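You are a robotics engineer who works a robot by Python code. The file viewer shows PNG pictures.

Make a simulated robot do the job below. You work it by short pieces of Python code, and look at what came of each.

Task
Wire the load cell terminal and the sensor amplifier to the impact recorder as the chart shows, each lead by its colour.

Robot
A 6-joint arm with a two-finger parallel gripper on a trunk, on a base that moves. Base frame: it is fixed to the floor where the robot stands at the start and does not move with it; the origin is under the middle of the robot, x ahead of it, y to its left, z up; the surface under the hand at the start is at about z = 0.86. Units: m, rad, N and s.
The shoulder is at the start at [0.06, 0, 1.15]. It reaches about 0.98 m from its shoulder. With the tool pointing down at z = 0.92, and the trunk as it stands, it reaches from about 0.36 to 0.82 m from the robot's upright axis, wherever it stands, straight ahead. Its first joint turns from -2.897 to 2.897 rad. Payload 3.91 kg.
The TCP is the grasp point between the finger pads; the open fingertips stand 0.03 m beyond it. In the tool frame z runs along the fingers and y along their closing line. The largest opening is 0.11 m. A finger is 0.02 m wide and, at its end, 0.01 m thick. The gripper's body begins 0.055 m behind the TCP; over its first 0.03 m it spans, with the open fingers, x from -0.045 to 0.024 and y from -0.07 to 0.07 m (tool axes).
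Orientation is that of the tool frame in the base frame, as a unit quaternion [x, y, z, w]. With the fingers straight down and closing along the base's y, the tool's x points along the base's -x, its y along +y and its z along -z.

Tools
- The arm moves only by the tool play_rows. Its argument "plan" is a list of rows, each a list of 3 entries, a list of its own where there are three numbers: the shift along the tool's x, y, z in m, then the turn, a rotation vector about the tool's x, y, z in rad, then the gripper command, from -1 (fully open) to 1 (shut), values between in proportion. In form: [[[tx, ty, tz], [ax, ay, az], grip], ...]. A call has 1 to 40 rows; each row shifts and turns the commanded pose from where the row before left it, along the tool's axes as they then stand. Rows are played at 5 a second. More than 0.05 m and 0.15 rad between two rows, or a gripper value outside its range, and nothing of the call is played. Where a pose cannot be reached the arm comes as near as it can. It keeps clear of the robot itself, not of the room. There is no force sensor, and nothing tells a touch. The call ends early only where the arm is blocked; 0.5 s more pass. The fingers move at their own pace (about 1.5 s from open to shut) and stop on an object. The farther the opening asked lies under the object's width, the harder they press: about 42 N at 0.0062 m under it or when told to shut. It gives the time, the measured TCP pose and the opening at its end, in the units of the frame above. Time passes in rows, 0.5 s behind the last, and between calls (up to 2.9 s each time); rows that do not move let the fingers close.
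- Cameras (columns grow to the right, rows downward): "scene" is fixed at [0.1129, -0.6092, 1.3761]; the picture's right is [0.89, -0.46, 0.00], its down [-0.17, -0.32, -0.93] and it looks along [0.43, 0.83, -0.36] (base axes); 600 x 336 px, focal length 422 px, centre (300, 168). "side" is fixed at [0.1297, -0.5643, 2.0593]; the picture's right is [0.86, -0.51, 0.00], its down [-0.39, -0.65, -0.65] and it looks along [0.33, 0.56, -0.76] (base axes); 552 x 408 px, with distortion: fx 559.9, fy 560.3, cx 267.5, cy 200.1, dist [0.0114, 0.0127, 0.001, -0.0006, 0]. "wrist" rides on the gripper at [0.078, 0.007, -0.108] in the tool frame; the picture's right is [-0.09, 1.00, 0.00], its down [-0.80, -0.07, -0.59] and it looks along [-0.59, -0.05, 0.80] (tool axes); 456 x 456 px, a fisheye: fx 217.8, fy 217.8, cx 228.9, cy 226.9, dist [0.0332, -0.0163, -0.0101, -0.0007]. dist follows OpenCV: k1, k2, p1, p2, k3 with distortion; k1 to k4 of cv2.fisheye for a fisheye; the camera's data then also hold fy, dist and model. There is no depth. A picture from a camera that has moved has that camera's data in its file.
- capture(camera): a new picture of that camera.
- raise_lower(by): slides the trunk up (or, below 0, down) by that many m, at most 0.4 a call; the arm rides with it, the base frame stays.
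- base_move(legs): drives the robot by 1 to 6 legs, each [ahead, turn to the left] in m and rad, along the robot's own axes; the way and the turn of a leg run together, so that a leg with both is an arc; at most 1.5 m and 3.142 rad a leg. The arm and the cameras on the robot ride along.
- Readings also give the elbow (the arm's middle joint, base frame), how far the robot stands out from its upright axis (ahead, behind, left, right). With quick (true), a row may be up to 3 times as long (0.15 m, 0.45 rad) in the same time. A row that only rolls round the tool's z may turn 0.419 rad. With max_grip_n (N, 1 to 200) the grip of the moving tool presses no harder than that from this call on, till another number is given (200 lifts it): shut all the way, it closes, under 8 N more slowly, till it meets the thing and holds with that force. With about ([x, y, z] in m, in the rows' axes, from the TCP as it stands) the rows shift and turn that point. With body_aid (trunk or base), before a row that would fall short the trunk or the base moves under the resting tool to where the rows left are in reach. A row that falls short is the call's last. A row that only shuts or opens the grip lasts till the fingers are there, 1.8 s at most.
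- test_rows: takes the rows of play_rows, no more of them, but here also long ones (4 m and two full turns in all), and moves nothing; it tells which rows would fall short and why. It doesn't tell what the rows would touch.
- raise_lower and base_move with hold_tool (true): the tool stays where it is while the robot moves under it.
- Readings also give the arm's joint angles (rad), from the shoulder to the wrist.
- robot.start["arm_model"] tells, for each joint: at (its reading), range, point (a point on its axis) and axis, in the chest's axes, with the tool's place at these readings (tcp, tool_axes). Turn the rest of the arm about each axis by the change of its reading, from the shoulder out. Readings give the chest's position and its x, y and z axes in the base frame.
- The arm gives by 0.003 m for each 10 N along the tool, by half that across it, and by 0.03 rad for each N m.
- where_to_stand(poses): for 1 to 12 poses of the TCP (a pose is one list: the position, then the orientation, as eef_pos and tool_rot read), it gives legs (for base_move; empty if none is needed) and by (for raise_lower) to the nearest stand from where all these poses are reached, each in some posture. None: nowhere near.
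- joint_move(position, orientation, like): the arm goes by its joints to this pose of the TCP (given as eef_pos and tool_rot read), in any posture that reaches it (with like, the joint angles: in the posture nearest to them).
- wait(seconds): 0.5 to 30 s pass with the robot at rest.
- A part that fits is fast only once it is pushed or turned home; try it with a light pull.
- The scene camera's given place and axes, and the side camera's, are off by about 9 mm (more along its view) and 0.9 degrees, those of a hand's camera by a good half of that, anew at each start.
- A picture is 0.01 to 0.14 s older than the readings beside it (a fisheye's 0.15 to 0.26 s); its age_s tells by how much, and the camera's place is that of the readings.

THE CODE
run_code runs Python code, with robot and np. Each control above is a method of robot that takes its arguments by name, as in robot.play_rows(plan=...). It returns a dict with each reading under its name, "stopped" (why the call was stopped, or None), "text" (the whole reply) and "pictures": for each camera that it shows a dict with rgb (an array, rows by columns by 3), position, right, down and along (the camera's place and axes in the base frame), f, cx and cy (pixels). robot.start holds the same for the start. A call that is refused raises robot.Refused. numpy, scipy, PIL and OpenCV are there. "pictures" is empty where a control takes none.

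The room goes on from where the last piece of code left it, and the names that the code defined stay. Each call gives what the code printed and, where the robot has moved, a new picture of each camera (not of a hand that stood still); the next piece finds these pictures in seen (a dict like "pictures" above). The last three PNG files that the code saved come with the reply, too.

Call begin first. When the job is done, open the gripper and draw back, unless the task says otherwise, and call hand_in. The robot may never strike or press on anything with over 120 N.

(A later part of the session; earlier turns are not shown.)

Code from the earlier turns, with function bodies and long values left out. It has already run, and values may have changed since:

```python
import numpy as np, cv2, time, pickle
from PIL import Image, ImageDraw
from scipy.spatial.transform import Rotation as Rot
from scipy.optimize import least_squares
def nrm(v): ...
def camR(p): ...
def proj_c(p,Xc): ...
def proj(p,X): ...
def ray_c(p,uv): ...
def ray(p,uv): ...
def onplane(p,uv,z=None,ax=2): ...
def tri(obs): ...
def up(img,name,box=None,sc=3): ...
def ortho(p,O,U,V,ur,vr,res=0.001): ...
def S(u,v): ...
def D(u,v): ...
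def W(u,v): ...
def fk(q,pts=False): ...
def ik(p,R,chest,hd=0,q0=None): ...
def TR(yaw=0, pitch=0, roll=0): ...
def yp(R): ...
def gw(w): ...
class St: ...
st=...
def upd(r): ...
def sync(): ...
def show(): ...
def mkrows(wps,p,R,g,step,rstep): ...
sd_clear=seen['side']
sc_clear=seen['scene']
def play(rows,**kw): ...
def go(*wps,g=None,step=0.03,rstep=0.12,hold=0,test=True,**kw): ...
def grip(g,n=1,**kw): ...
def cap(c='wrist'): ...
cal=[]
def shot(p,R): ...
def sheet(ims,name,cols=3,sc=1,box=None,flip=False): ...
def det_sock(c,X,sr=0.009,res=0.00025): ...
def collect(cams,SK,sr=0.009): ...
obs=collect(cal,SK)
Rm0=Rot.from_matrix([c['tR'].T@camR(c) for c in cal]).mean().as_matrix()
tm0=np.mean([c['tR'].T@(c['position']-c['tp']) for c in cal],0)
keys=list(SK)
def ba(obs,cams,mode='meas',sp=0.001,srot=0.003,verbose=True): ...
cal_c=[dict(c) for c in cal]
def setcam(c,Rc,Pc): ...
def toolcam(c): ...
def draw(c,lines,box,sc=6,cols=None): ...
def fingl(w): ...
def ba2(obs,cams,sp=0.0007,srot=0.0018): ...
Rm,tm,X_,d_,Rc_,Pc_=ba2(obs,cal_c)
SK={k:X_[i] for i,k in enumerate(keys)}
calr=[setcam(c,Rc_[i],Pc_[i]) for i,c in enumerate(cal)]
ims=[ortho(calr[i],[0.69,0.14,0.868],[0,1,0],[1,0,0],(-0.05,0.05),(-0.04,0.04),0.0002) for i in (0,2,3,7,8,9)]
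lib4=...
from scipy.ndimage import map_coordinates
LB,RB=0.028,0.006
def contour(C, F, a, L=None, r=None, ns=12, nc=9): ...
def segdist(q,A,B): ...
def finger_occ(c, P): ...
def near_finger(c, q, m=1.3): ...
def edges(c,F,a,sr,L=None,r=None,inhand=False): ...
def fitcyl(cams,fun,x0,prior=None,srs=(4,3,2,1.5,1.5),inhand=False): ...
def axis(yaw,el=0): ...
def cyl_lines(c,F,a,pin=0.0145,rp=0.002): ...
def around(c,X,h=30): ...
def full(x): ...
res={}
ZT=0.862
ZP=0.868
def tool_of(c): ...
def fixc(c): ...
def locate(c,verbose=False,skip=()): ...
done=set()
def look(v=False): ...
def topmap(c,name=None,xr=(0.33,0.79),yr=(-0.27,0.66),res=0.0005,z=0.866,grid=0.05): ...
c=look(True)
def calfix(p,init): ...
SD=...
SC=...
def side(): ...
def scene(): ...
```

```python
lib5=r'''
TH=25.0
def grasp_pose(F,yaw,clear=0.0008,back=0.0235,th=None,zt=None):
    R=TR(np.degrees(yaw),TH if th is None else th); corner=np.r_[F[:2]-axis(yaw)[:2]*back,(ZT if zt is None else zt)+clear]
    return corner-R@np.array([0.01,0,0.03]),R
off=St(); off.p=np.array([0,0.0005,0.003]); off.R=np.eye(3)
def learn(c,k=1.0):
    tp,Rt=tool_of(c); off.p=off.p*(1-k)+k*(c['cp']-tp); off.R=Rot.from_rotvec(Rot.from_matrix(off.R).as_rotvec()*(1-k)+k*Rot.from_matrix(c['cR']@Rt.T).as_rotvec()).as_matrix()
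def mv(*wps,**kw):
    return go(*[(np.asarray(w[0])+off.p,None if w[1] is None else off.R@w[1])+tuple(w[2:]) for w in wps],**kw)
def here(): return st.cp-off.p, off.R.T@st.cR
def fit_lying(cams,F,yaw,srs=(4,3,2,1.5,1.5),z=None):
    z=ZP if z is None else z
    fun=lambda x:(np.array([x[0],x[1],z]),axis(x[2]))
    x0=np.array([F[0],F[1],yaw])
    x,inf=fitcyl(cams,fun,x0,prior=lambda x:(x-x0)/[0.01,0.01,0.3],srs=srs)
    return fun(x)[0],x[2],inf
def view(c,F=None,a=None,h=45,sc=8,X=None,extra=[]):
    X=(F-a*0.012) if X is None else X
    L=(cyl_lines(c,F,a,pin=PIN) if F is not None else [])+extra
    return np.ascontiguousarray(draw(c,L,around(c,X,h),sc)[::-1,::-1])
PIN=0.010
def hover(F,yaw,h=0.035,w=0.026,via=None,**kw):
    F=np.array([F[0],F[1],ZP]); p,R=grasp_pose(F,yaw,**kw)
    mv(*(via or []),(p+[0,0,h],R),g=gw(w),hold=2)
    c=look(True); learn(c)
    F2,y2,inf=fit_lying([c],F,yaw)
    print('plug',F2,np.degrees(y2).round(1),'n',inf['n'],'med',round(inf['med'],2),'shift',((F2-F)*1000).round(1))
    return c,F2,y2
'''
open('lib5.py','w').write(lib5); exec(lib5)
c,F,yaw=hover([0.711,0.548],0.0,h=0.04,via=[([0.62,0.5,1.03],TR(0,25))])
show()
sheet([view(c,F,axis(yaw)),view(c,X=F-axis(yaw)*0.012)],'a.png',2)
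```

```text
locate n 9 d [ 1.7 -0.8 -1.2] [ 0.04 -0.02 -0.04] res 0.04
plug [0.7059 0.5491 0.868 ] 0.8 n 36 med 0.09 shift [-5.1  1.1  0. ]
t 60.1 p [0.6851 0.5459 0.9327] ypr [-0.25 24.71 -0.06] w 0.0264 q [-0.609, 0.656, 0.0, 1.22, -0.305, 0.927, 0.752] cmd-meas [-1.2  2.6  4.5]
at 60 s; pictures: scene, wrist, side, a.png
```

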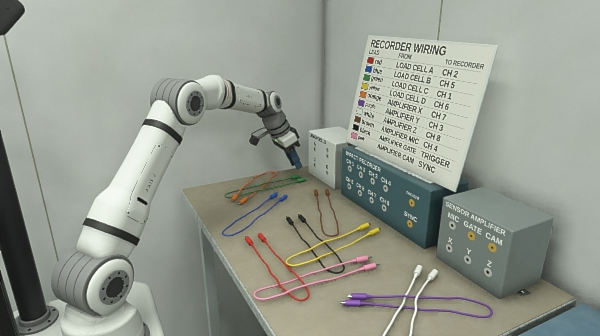

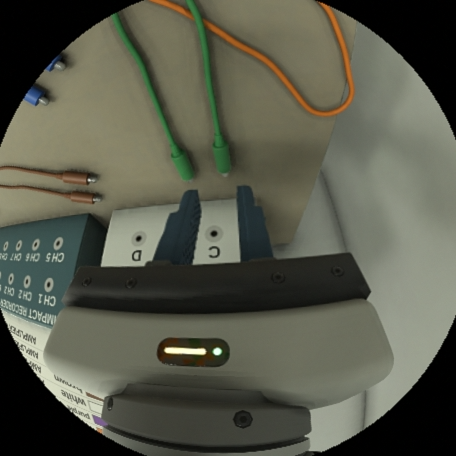

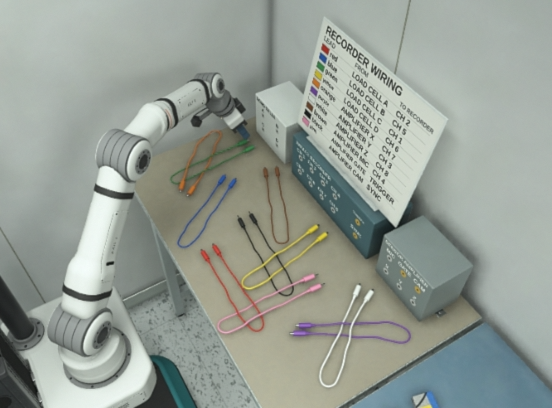

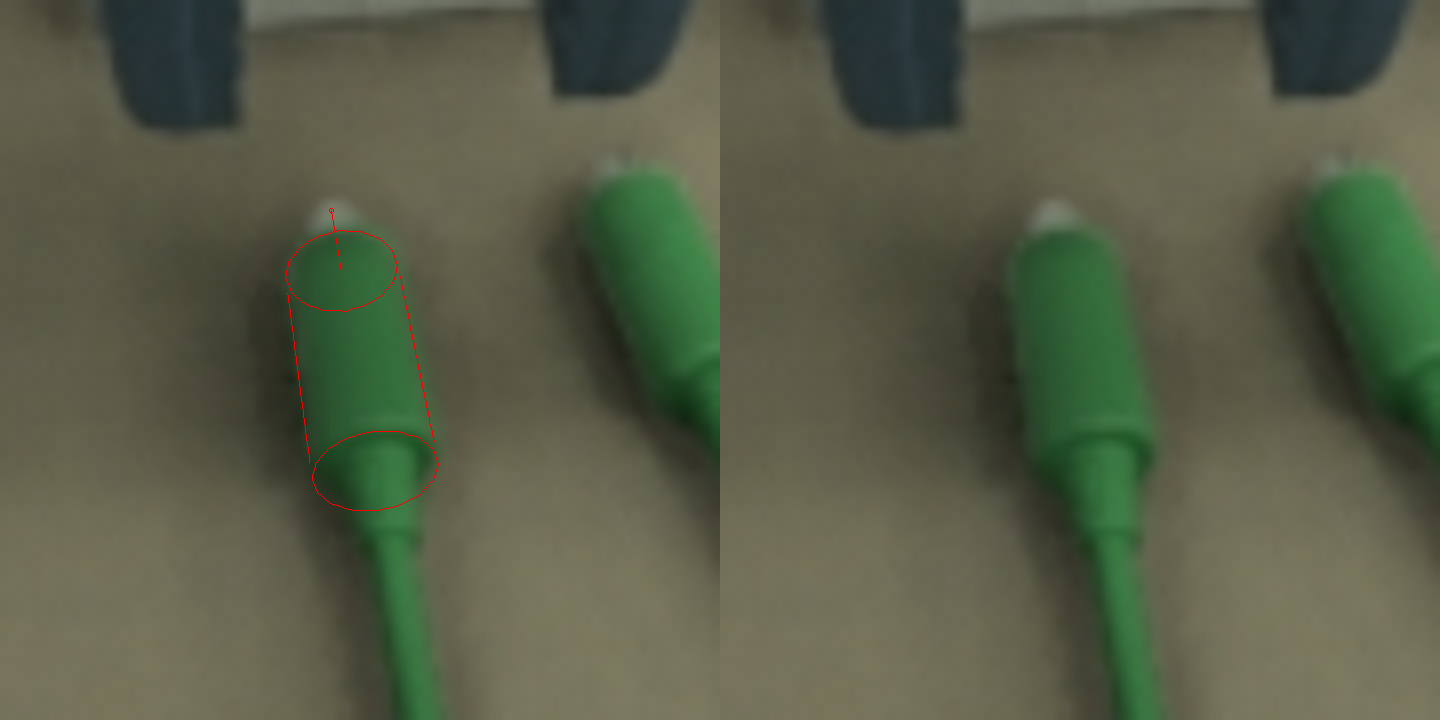

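```python
lib6=r'''
def corner_z(c):
    tp,Rt=tool_of(c); return (tp+Rt@np.array([0.01,0,0.03]))[2]-ZT
def descend(F,yaw,**kw):
    p,R=grasp_pose(F,yaw,**kw)
    mv((p+[0,0,0.02],R),(p+[0,0,0.004],R,0.012),hold=2)
    c=look(True); learn(c); tp,Rt=tool_of(c); print('pre err',((tp-p)*1000).round(1),yp(Rt).round(2))
    mv((p,R),hold=2); c=look(True); tp,Rt=tool_of(c); print('at err',((tp-p)*1000).round(1),'corner',round(corner_z(c)*1000,1))
    return c
def close():
    grip(1.0); play([[[0,0,0],[0,0,0],1.0]]*2); print('width',st.r['gripper_width']); return look(True)
'''
open('lib6.py','w').write(lib6); exec(lib6)
c1=descend(F,yaw)
sheet([view(c1,F,axis(yaw)),view(c1,X=F-axis(yaw)*0.012)],'a.png',2)
```

```text
locate n 3 d [-0.4 -0.1 -0.3] [ 0.04  0.01 -0.05] res 0.03
pre err [-2.5  0.5  6.3] [ 1.1  25.27 -0.04]
  locate n 3 d [-0.   0.  -1.1] [0.05 0.02 0.03] res 0.02
at err [0.7 0.6 0.5] corner 1.3
at 62 s; pictures: scene, wrist, side, a.png
```

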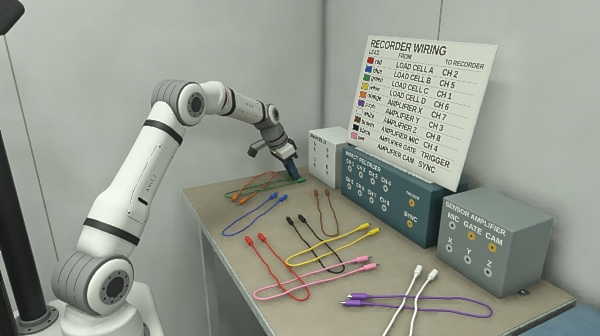

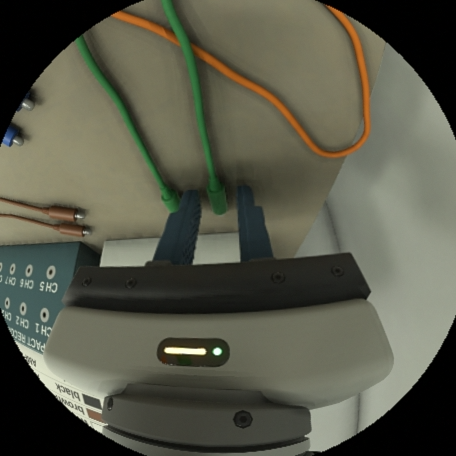

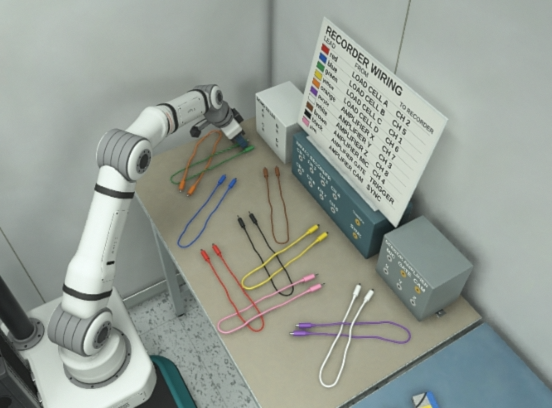

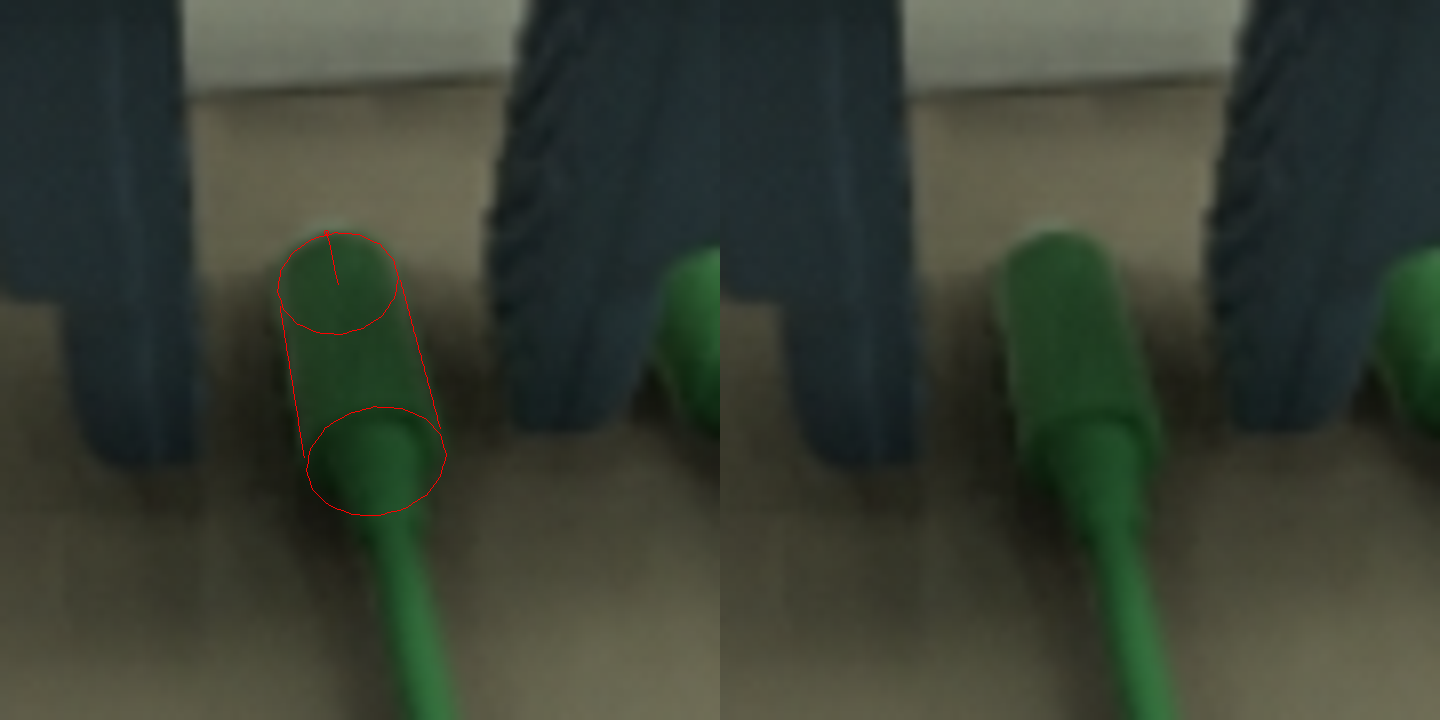

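```python
c2=close(); tp,Rt=tool_of(c2); print('corner',corner_z(c2),yp(Rt))
p,R=here(); mv((p+[0,0,0.035],R,0.012),hold=2); c3=look(True); print(st.r['gripper_width'])
BOX=(180,150,260,240)
def hv(c,L=[],box=BOX,sc=8): return np.ascontiguousarray(draw(setcam(c,Rm,tm),L,box,sc)[::-1,::-1])
Ft=Rt.T@(F-tp); at=Rt.T@axis(yaw); print(Ft,at)
sheet([hv(c2),hv(c3),hv(c3,cyl_lines(setcam(c3,Rm,tm),Ft*[1,0,1],nrm(at*[1,0,1]),pin=0.01))],'a.png',3)
```

```text
width 0.0105
  locate n 3 d [-0.1  0.1 -0.6] [ 0.01  0.01 -0.  ] res 0.02
corner 0.0005221877212634451 [ 0.5458 24.7766  0.1899]
  locate n 6 d [ 0.6  0.2 -0.2] [ 0.02 -0.06  0.04] res 0.05
0.0105
[-0.0132  0.0004  0.0347] [-0.9079  0.0042  0.4191]
at 64 s; pictures: scene, wrist, side, a.png
```

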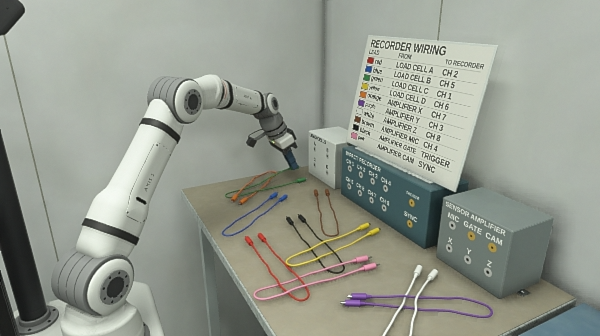

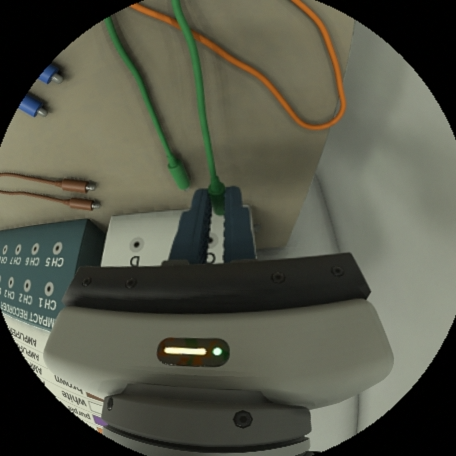

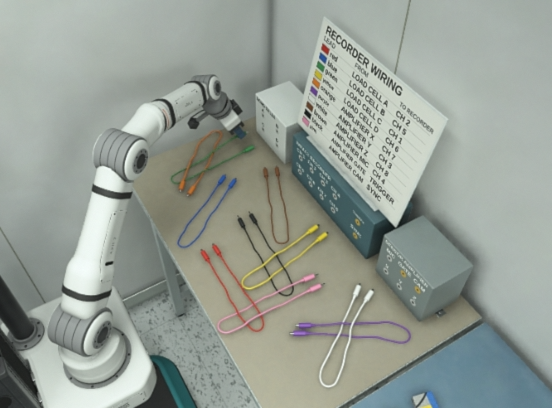

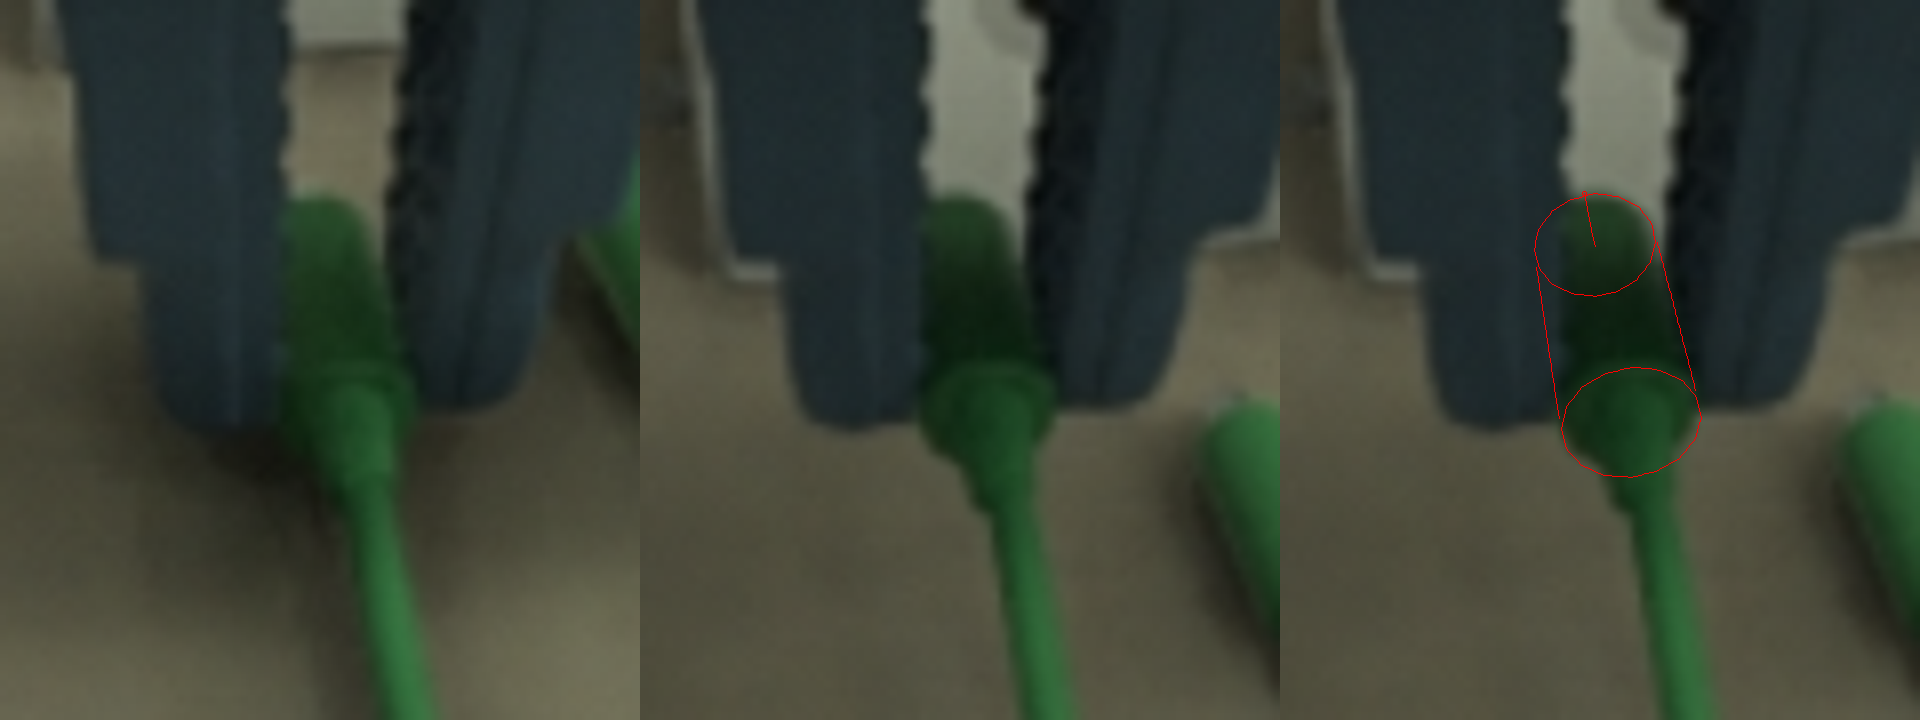

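```python
lib7=r'''
H=St()
def sethand(c,F,yaw,y=0.0003):
    tp,Rt=tool_of(c); Ft=Rt.T@(F-tp); at=Rt.T@axis(yaw); Ft[1]=y; at[1]=0; H.F=Ft; H.a=nrm(at); H.th=np.degrees(np.arctan2(H.a[2],-H.a[0]))
def pose_for(Fw,yaw=0.1,dp=0):
    R=TR(yaw,H.th+dp); return np.asarray(Fw)-R@H.F,R
def plug_now(c):
    tp,Rt=tool_of(c); return tp+Rt@H.F,Rt@H.a
def perr(c,k):
    F,a=plug_now(c); e=F+a*PIN-SK[k]
    print('   tip-socket mm',(e*1000).round(1),'front gap',round((SK[k][0]-F[0])*1000,1),'yaw,el',np.degrees([np.arctan2(a[1],a[0]),np.arcsin(a[2])]).round(2),'ns',c['ns']); return e
def align(k,gap=0.005,n=4,tol=0.0004,dy=0,dz=0):
    tgt=SK[k]+[-PIN-gap,dy,dz]
    for i in range(n):
        mv(pose_for(tgt)+(0.02,),hold=2); c=look(); e=perr(c,k)
        if np.hypot(e[1]-dy,e[2]-dz)<tol and i>0: break
        learn(c,1.0 if i==0 else 0.7)
    return c
def iv(c,k,sc=8,box=(175,150,265,265)):
    F,a=plug_now(c); t=np.linspace(0,2*np.pi,17)[:,None]; ci=np.cos(t)*[0,1,0]+np.sin(t)*[0,0,1]
    return np.ascontiguousarray(draw(c,cyl_lines(c,F,a,pin=PIN)+[SK[k]+0.0035*ci,SK[k]+0.0095*ci],box,sc,cols=[(255,0,0)]*6+[(0,255,255)]*2)[::-1,::-1])
def raw(c,sc=8,box=(175,150,265,265)): return np.ascontiguousarray(np.array(up(c['rgb'],None,box,sc))[::-1,::-1])
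'''
open('lib7.py','w').write(lib7); exec(lib7)
sethand(c2,F,yaw); print(H.F,H.th)
mv(pose_for(SK['C']+[-0.03,0,0]),hold=2); c=look(True); learn(c); perr(c,'C'); ca=c
c=align('C')
sheet([raw(ca),raw(c),iv(c,'C')],'a.png',3,0.9)
s_=scene(); up(s_['rgb'],'b.png',(270,110,370,200),8)
```

```text
[-0.0132  0.0003  0.0347] 24.77740175372475
  locate n 7 d [ 1.1 -0.2 -1.5] [-0.    0.13  0.07] res 0.07
   tip-socket mm [-20.4   1.1  -2.8] front gap 30.4 yaw,el [0.12 0.01] ns 7
   tip-socket mm [-5.7 -0.3  0.2] front gap 15.6 yaw,el [ 0.11 -0.18] ns 6
   tip-socket mm [-5.4  0.9  0.5] front gap 15.4 yaw,el [0.12 0.11] ns 6
   tip-socket mm [-4.7 -0.6  1.2] front gap 14.7 yaw,el [0.09 0.09] ns 6
   tip-socket mm [-4.3  0.5  0.3] front gap 14.3 yaw,el [ 0.15 -0.19] ns 6
at 68 s; pictures: scene, wrist, side, a.png, b.png
```

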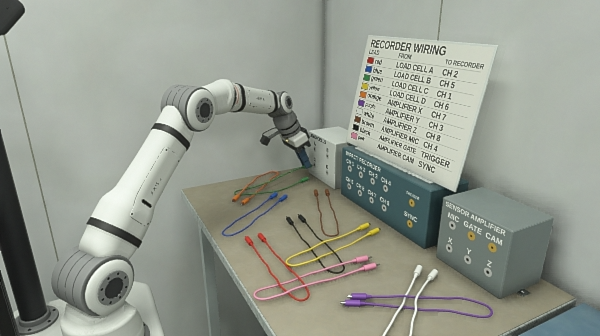

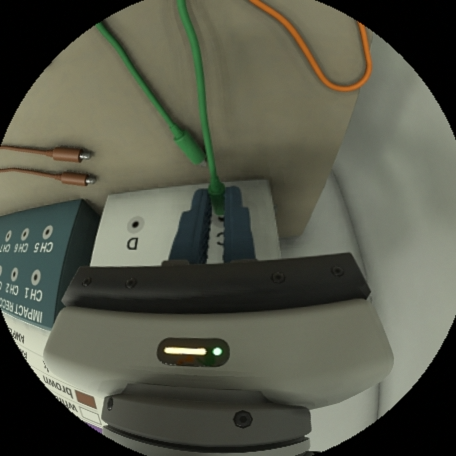

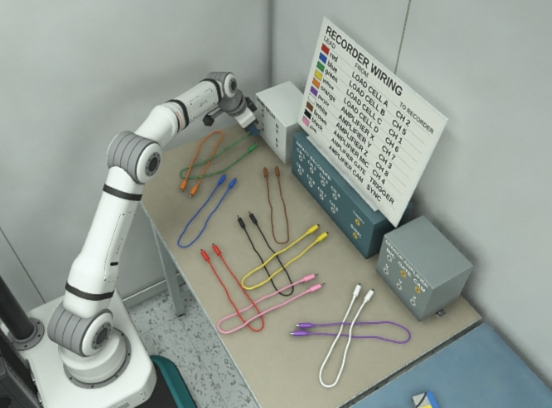

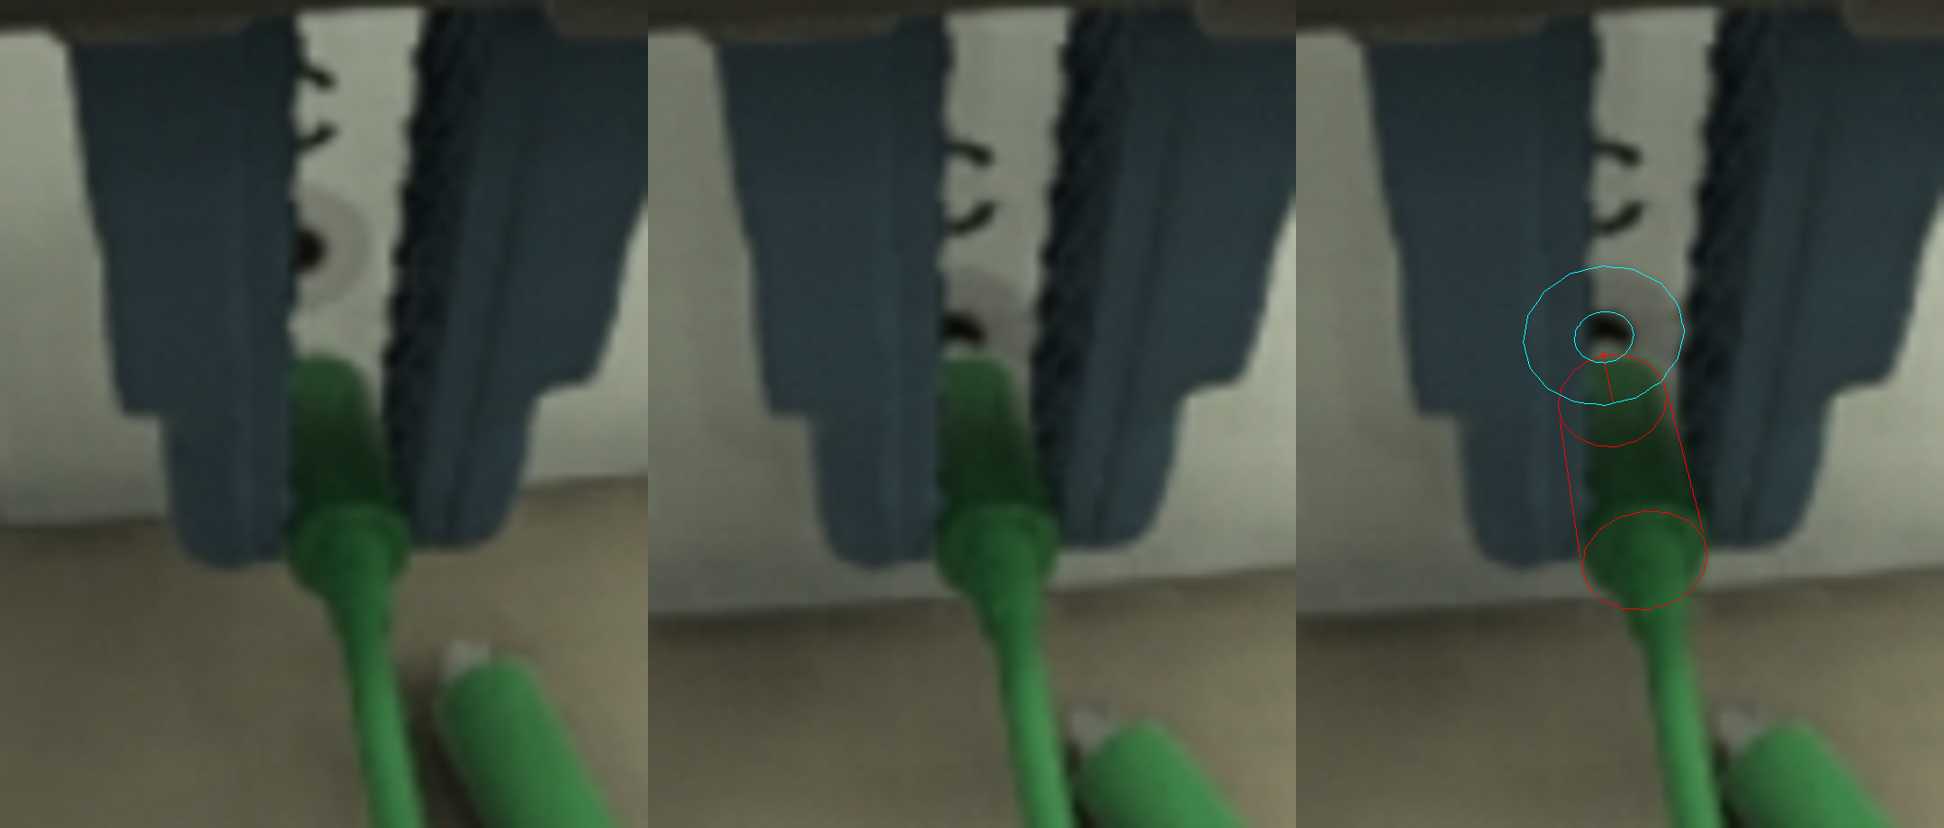

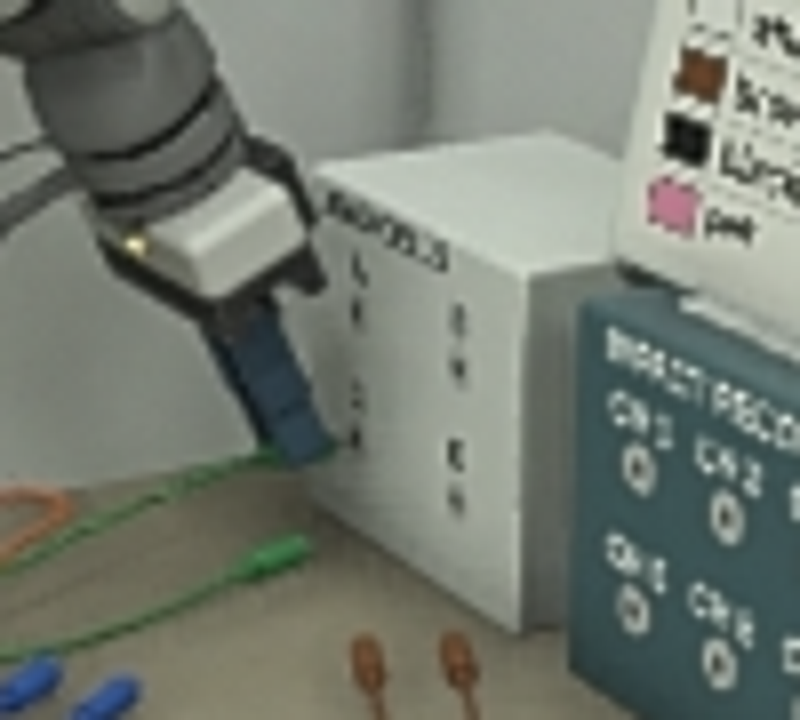

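```python
def adv(d,stepsz=0.002,dy=0,dz=0):
    go((st.cp+[d,dy,dz],None,stepsz),hold=1); return look()
L=[]; x0=st.cp[0]
for d in (0.004,0.004,0.004,0.003):
    c=adv(d); print('cmd adv',round((st.cp[0]-x0)*1000,1),st.r['gripper_width']); perr(c,'C'); L.append(iv(c,'C',5))
sheet(L,'a.png',4)
```

```text
cmd adv 4.0 0.0106
   tip-socket mm [-0.8  0.4  1.5] front gap 10.8 yaw,el [ 0.08 -0.29] ns 6
cmd adv 8.0 0.0106
   tip-socket mm [2.3 0.1 1.1] front gap 7.7 yaw,el [ 0.02 -0.64] ns 6
cmd adv 12.0 0.0106
   tip-socket mm [4.2 0.2 1.4] front gap 5.8 yaw,el [ 0.17 -0.85] ns 5
cmd adv 15.0 0.0106
   tip-socket mm [7.1 0.4 1.6] front gap 2.9 yaw,el [ 0.21 -0.74] ns 5
at 71 s; pictures: scene, wrist, side, a.png
```

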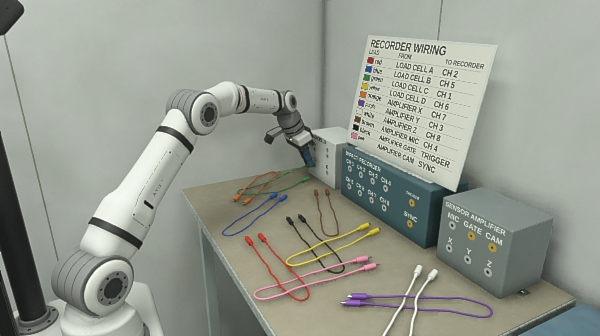

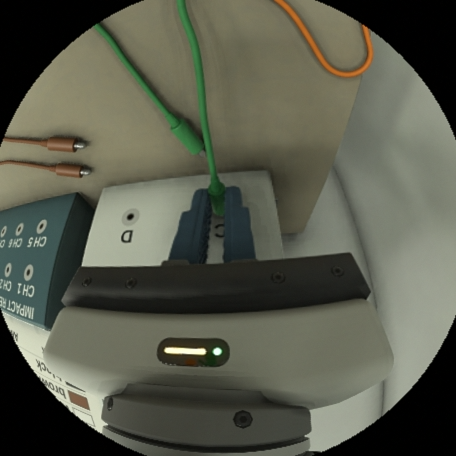

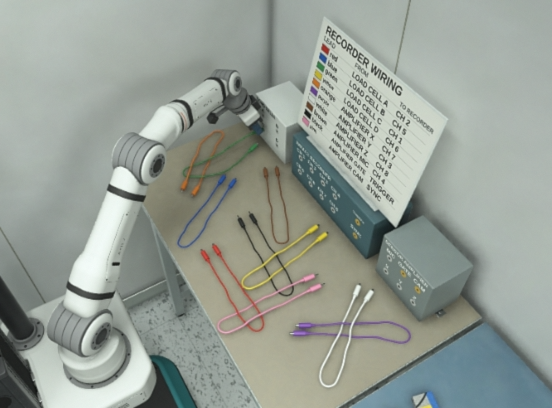

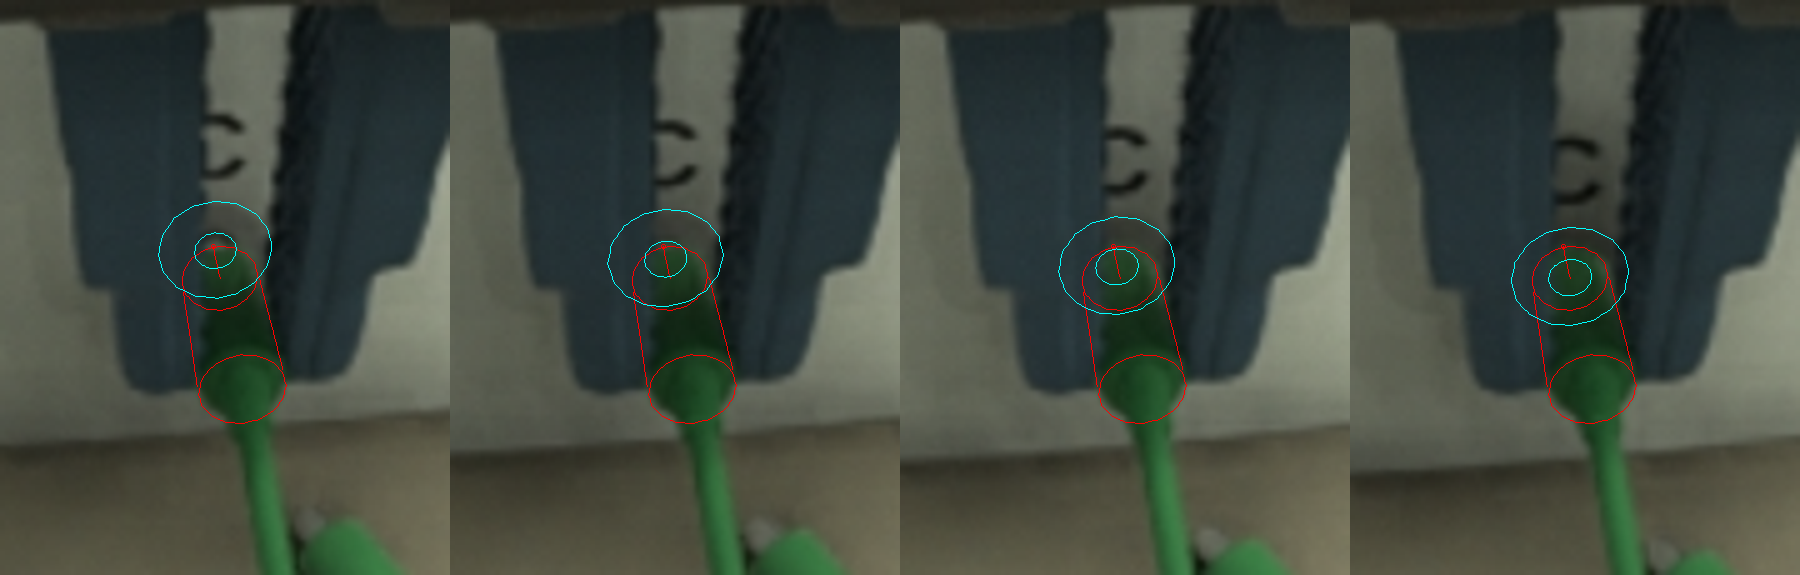

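```python
L=[]
for d in (0.002,0.002,0.002,0.002):
    c=adv(d); print('cmd adv',round((st.cp[0]-x0)*1000,1),st.r['gripper_width']); perr(c,'C'); L.append(iv(c,'C',5))
sheet(L,'a.png',4)
s_=scene(); up(s_['rgb'],'b.png',(270,110,370,200),8)
```

```text
cmd adv 17.0 0.0106
   tip-socket mm [8.3 0.3 1.4] front gap 1.7 yaw,el [ 0.18 -0.75] ns 5
cmd adv 19.0 0.0106
   tip-socket mm [8.4 0.3 1.5] front gap 1.6 yaw,el [ 0.13 -1.03] ns 5
cmd adv 21.0 0.0106
   tip-socket mm [8.4 0.3 1.5] front gap 1.6 yaw,el [ 0.12 -1.33] ns 5
cmd adv 23.0 0.0106
   tip-socket mm [8.6 0.3 1.3] front gap 1.4 yaw,el [ 0.02 -1.68] ns 5
at 73 s; pictures: scene, wrist, side, a.png, b.png
```

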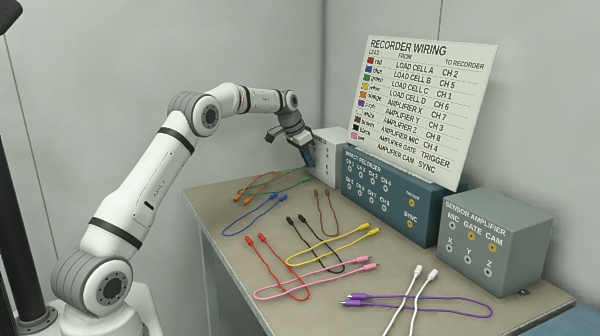

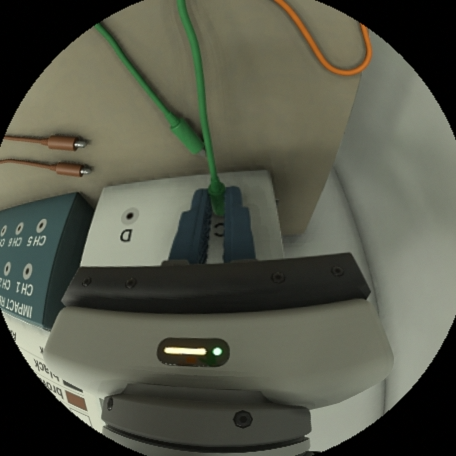

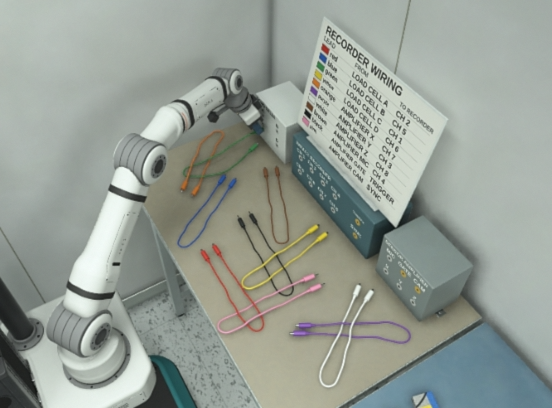

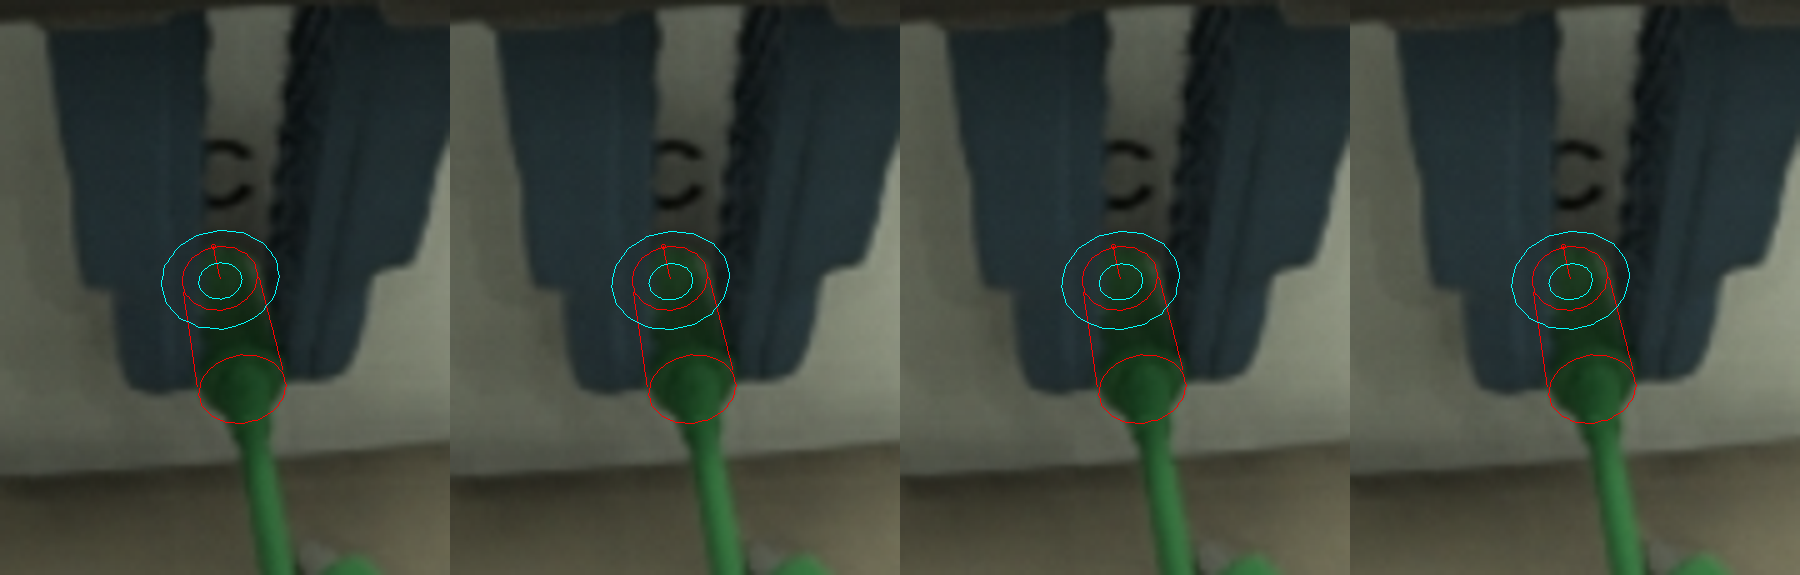

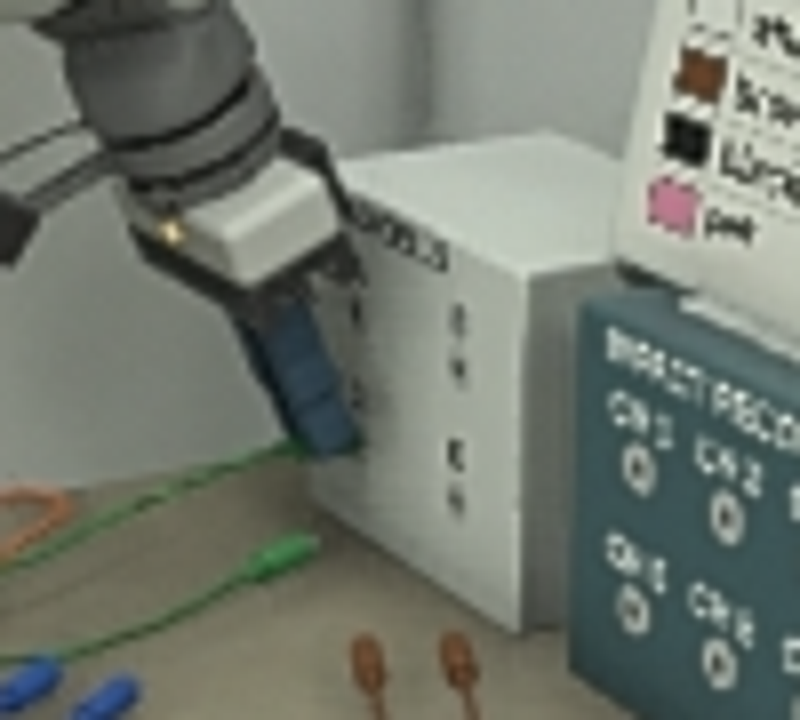

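```python
for d in (-0.008,-0.002,-0.001,-0.001,-0.001):
    c=adv(d); print('cmd adv',round((st.cp[0]-x0)*1000,1),st.r['gripper_width']); perr(c,'C')
```

```text
cmd adv 15.0 0.0106
   tip-socket mm [8.6 0.3 1.3] front gap 1.4 yaw,el [ 0.07 -0.64] ns 5
cmd adv 13.0 0.0106
   tip-socket mm [8.5 0.3 1.4] front gap 1.5 yaw,el [ 0.03 -0.32] ns 5
cmd adv 12.0 0.0106
   tip-socket mm [8.6 0.2 1.3] front gap 1.4 yaw,el [ 0.09 -0.03] ns 5
cmd adv 11.0 0.0105
   tip-socket mm [8.2 0.5 1.6] front gap 1.8 yaw,el [0.23 0.04] ns 5
cmd adv 10.0 0.0105
   tip-socket mm [8.4 0.4 1.5] front gap 1.6 yaw,el [0.29 0.31] ns 5
at 76 s; pictures: scene, wrist, side
```

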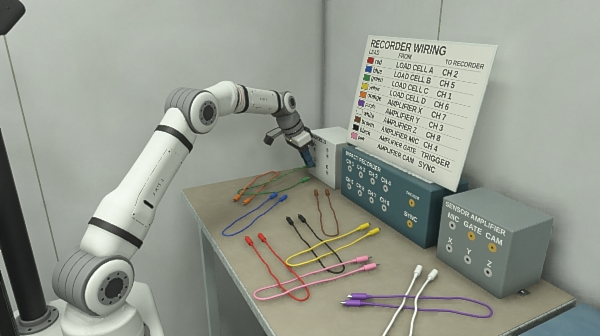

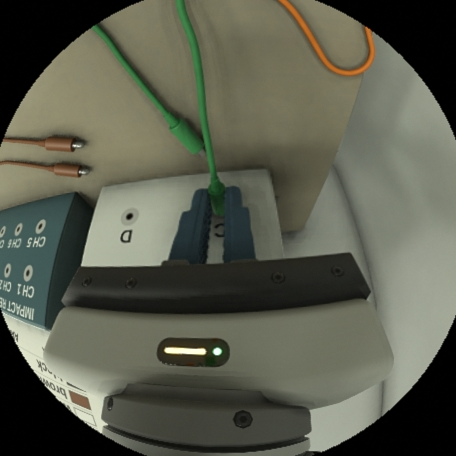

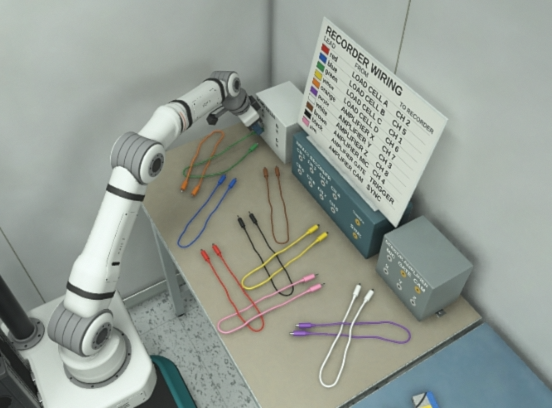

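```python
c=adv(0.009,0.003); perr(c,'C'); c=adv(-0.006,0.003); perr(c,'C')
grip(gw(0.026)); play([[[0,0,0],[0,0,0],st.g]]*2); print(st.r['gripper_width'])
c4=look(True)
p,R=here(); mv((p+[-0.012,0,0.03],R,0.012),(p+[-0.04,0,0.06],R),hold=2); done.add('C'); c5=look(True)
mv(([0.66,0.46,0.99],TR(0,5)),hold=2); c6=look(True)
X=SK['C']; a=axis(0)
sheet([view(c_,X,a,h=35,sc=8) for c_ in (c4,c5,c6)]+[view(c_,X=X-a*0.012,h=35,sc=8) for c_ in (c4,c5,c6)],'a.png',3)
```

```text
tip-socket mm [8.2 0.5 1.5] front gap 1.8 yaw,el [ 0.24 -0.73] ns 5
   tip-socket mm [8.3 0.5 1.5] front gap 1.7 yaw,el [ 0.22 -0.42] ns 5
0.0254
  locate n 5 d [ 0.5 -0.7 -0.9] [ 0.07 -0.06  0.04] res 0.05
  locate n 10 d [-0.8  0.1 -1.2] [ 0.02 -0.06 -0.03] res 0.05
  locate n 7 d [-1.2  0.4 -0.2] [ 0.12 -0.11 -0.  ] res 0.07
at 82 s; pictures: scene, wrist, side, a.png
```

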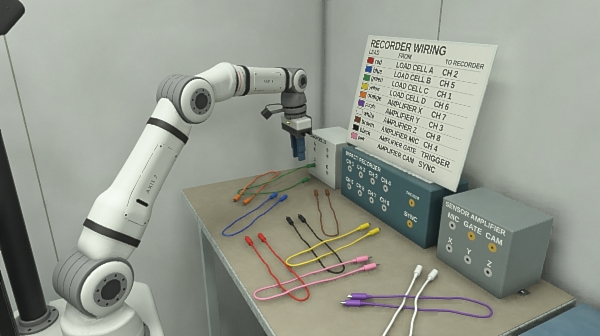

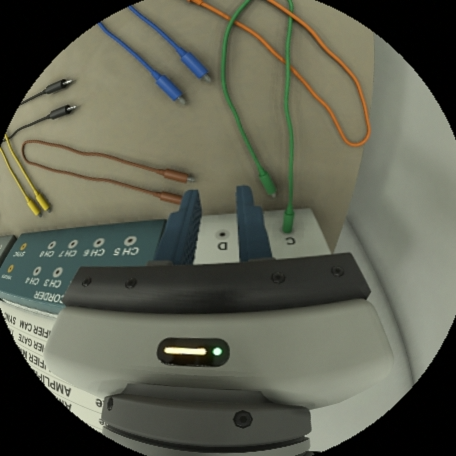

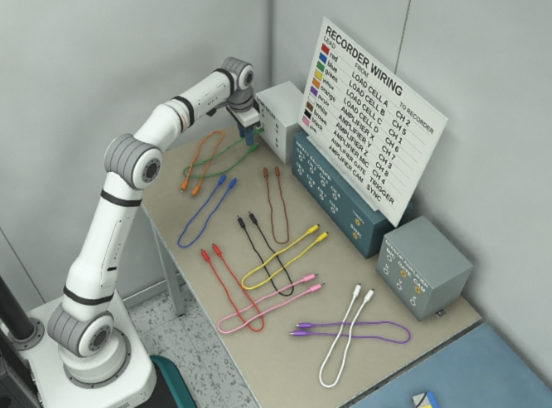

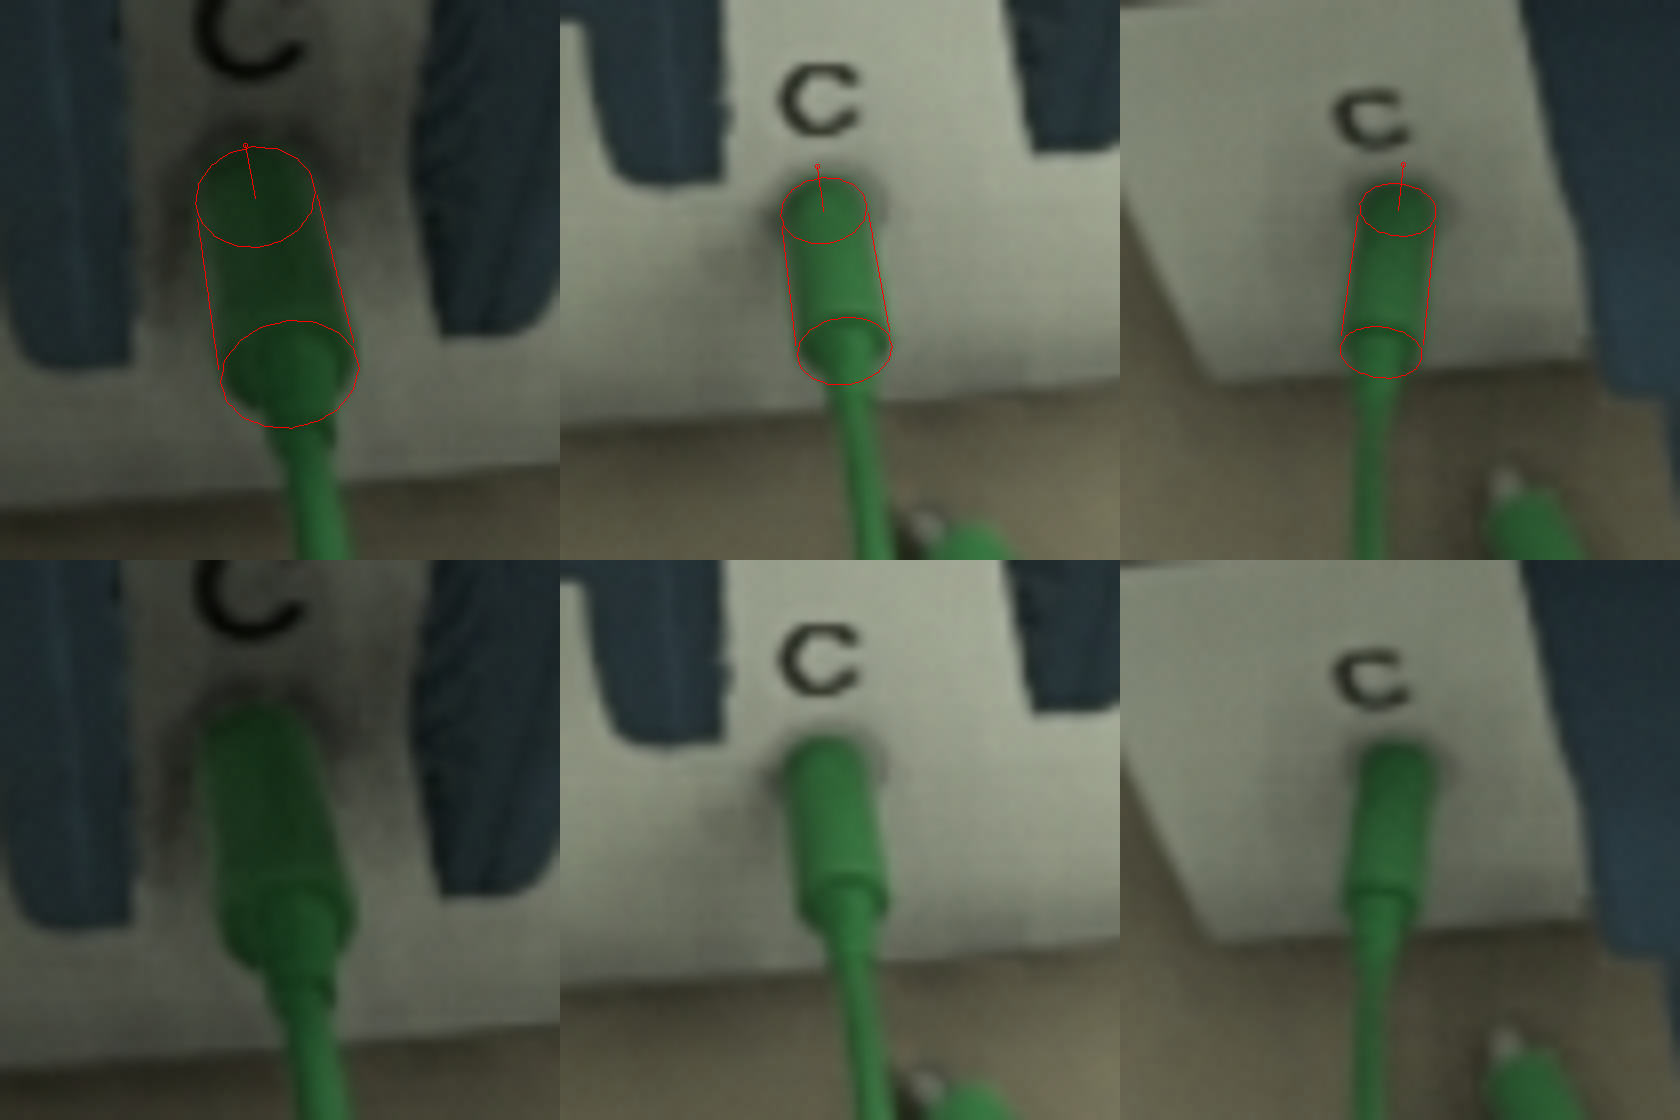

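```python
ZP=0.8666; ZT=0.861; RB=0.0058; LB=0.0275
lib8=r'''
def survey(y=0.2,name='a.png',x=0.62,z=1.13,pitch=-6,**kw):
    p,R=here(); W=[]
    if p[2]<1.0: W.append((np.r_[min(p[0],0.68),p[1],1.02],R))
    mv(*W,([x,y,z],TR(0,pitch)),hold=2,step=0.045,rstep=0.14); c=look(); topmap(c,name,**kw); return c
'''
open('lib8.py','w').write(lib8); exec(lib8)
cs=survey(0.3)
```

```text
at 84 s; pictures: scene, wrist, side, a.png
```

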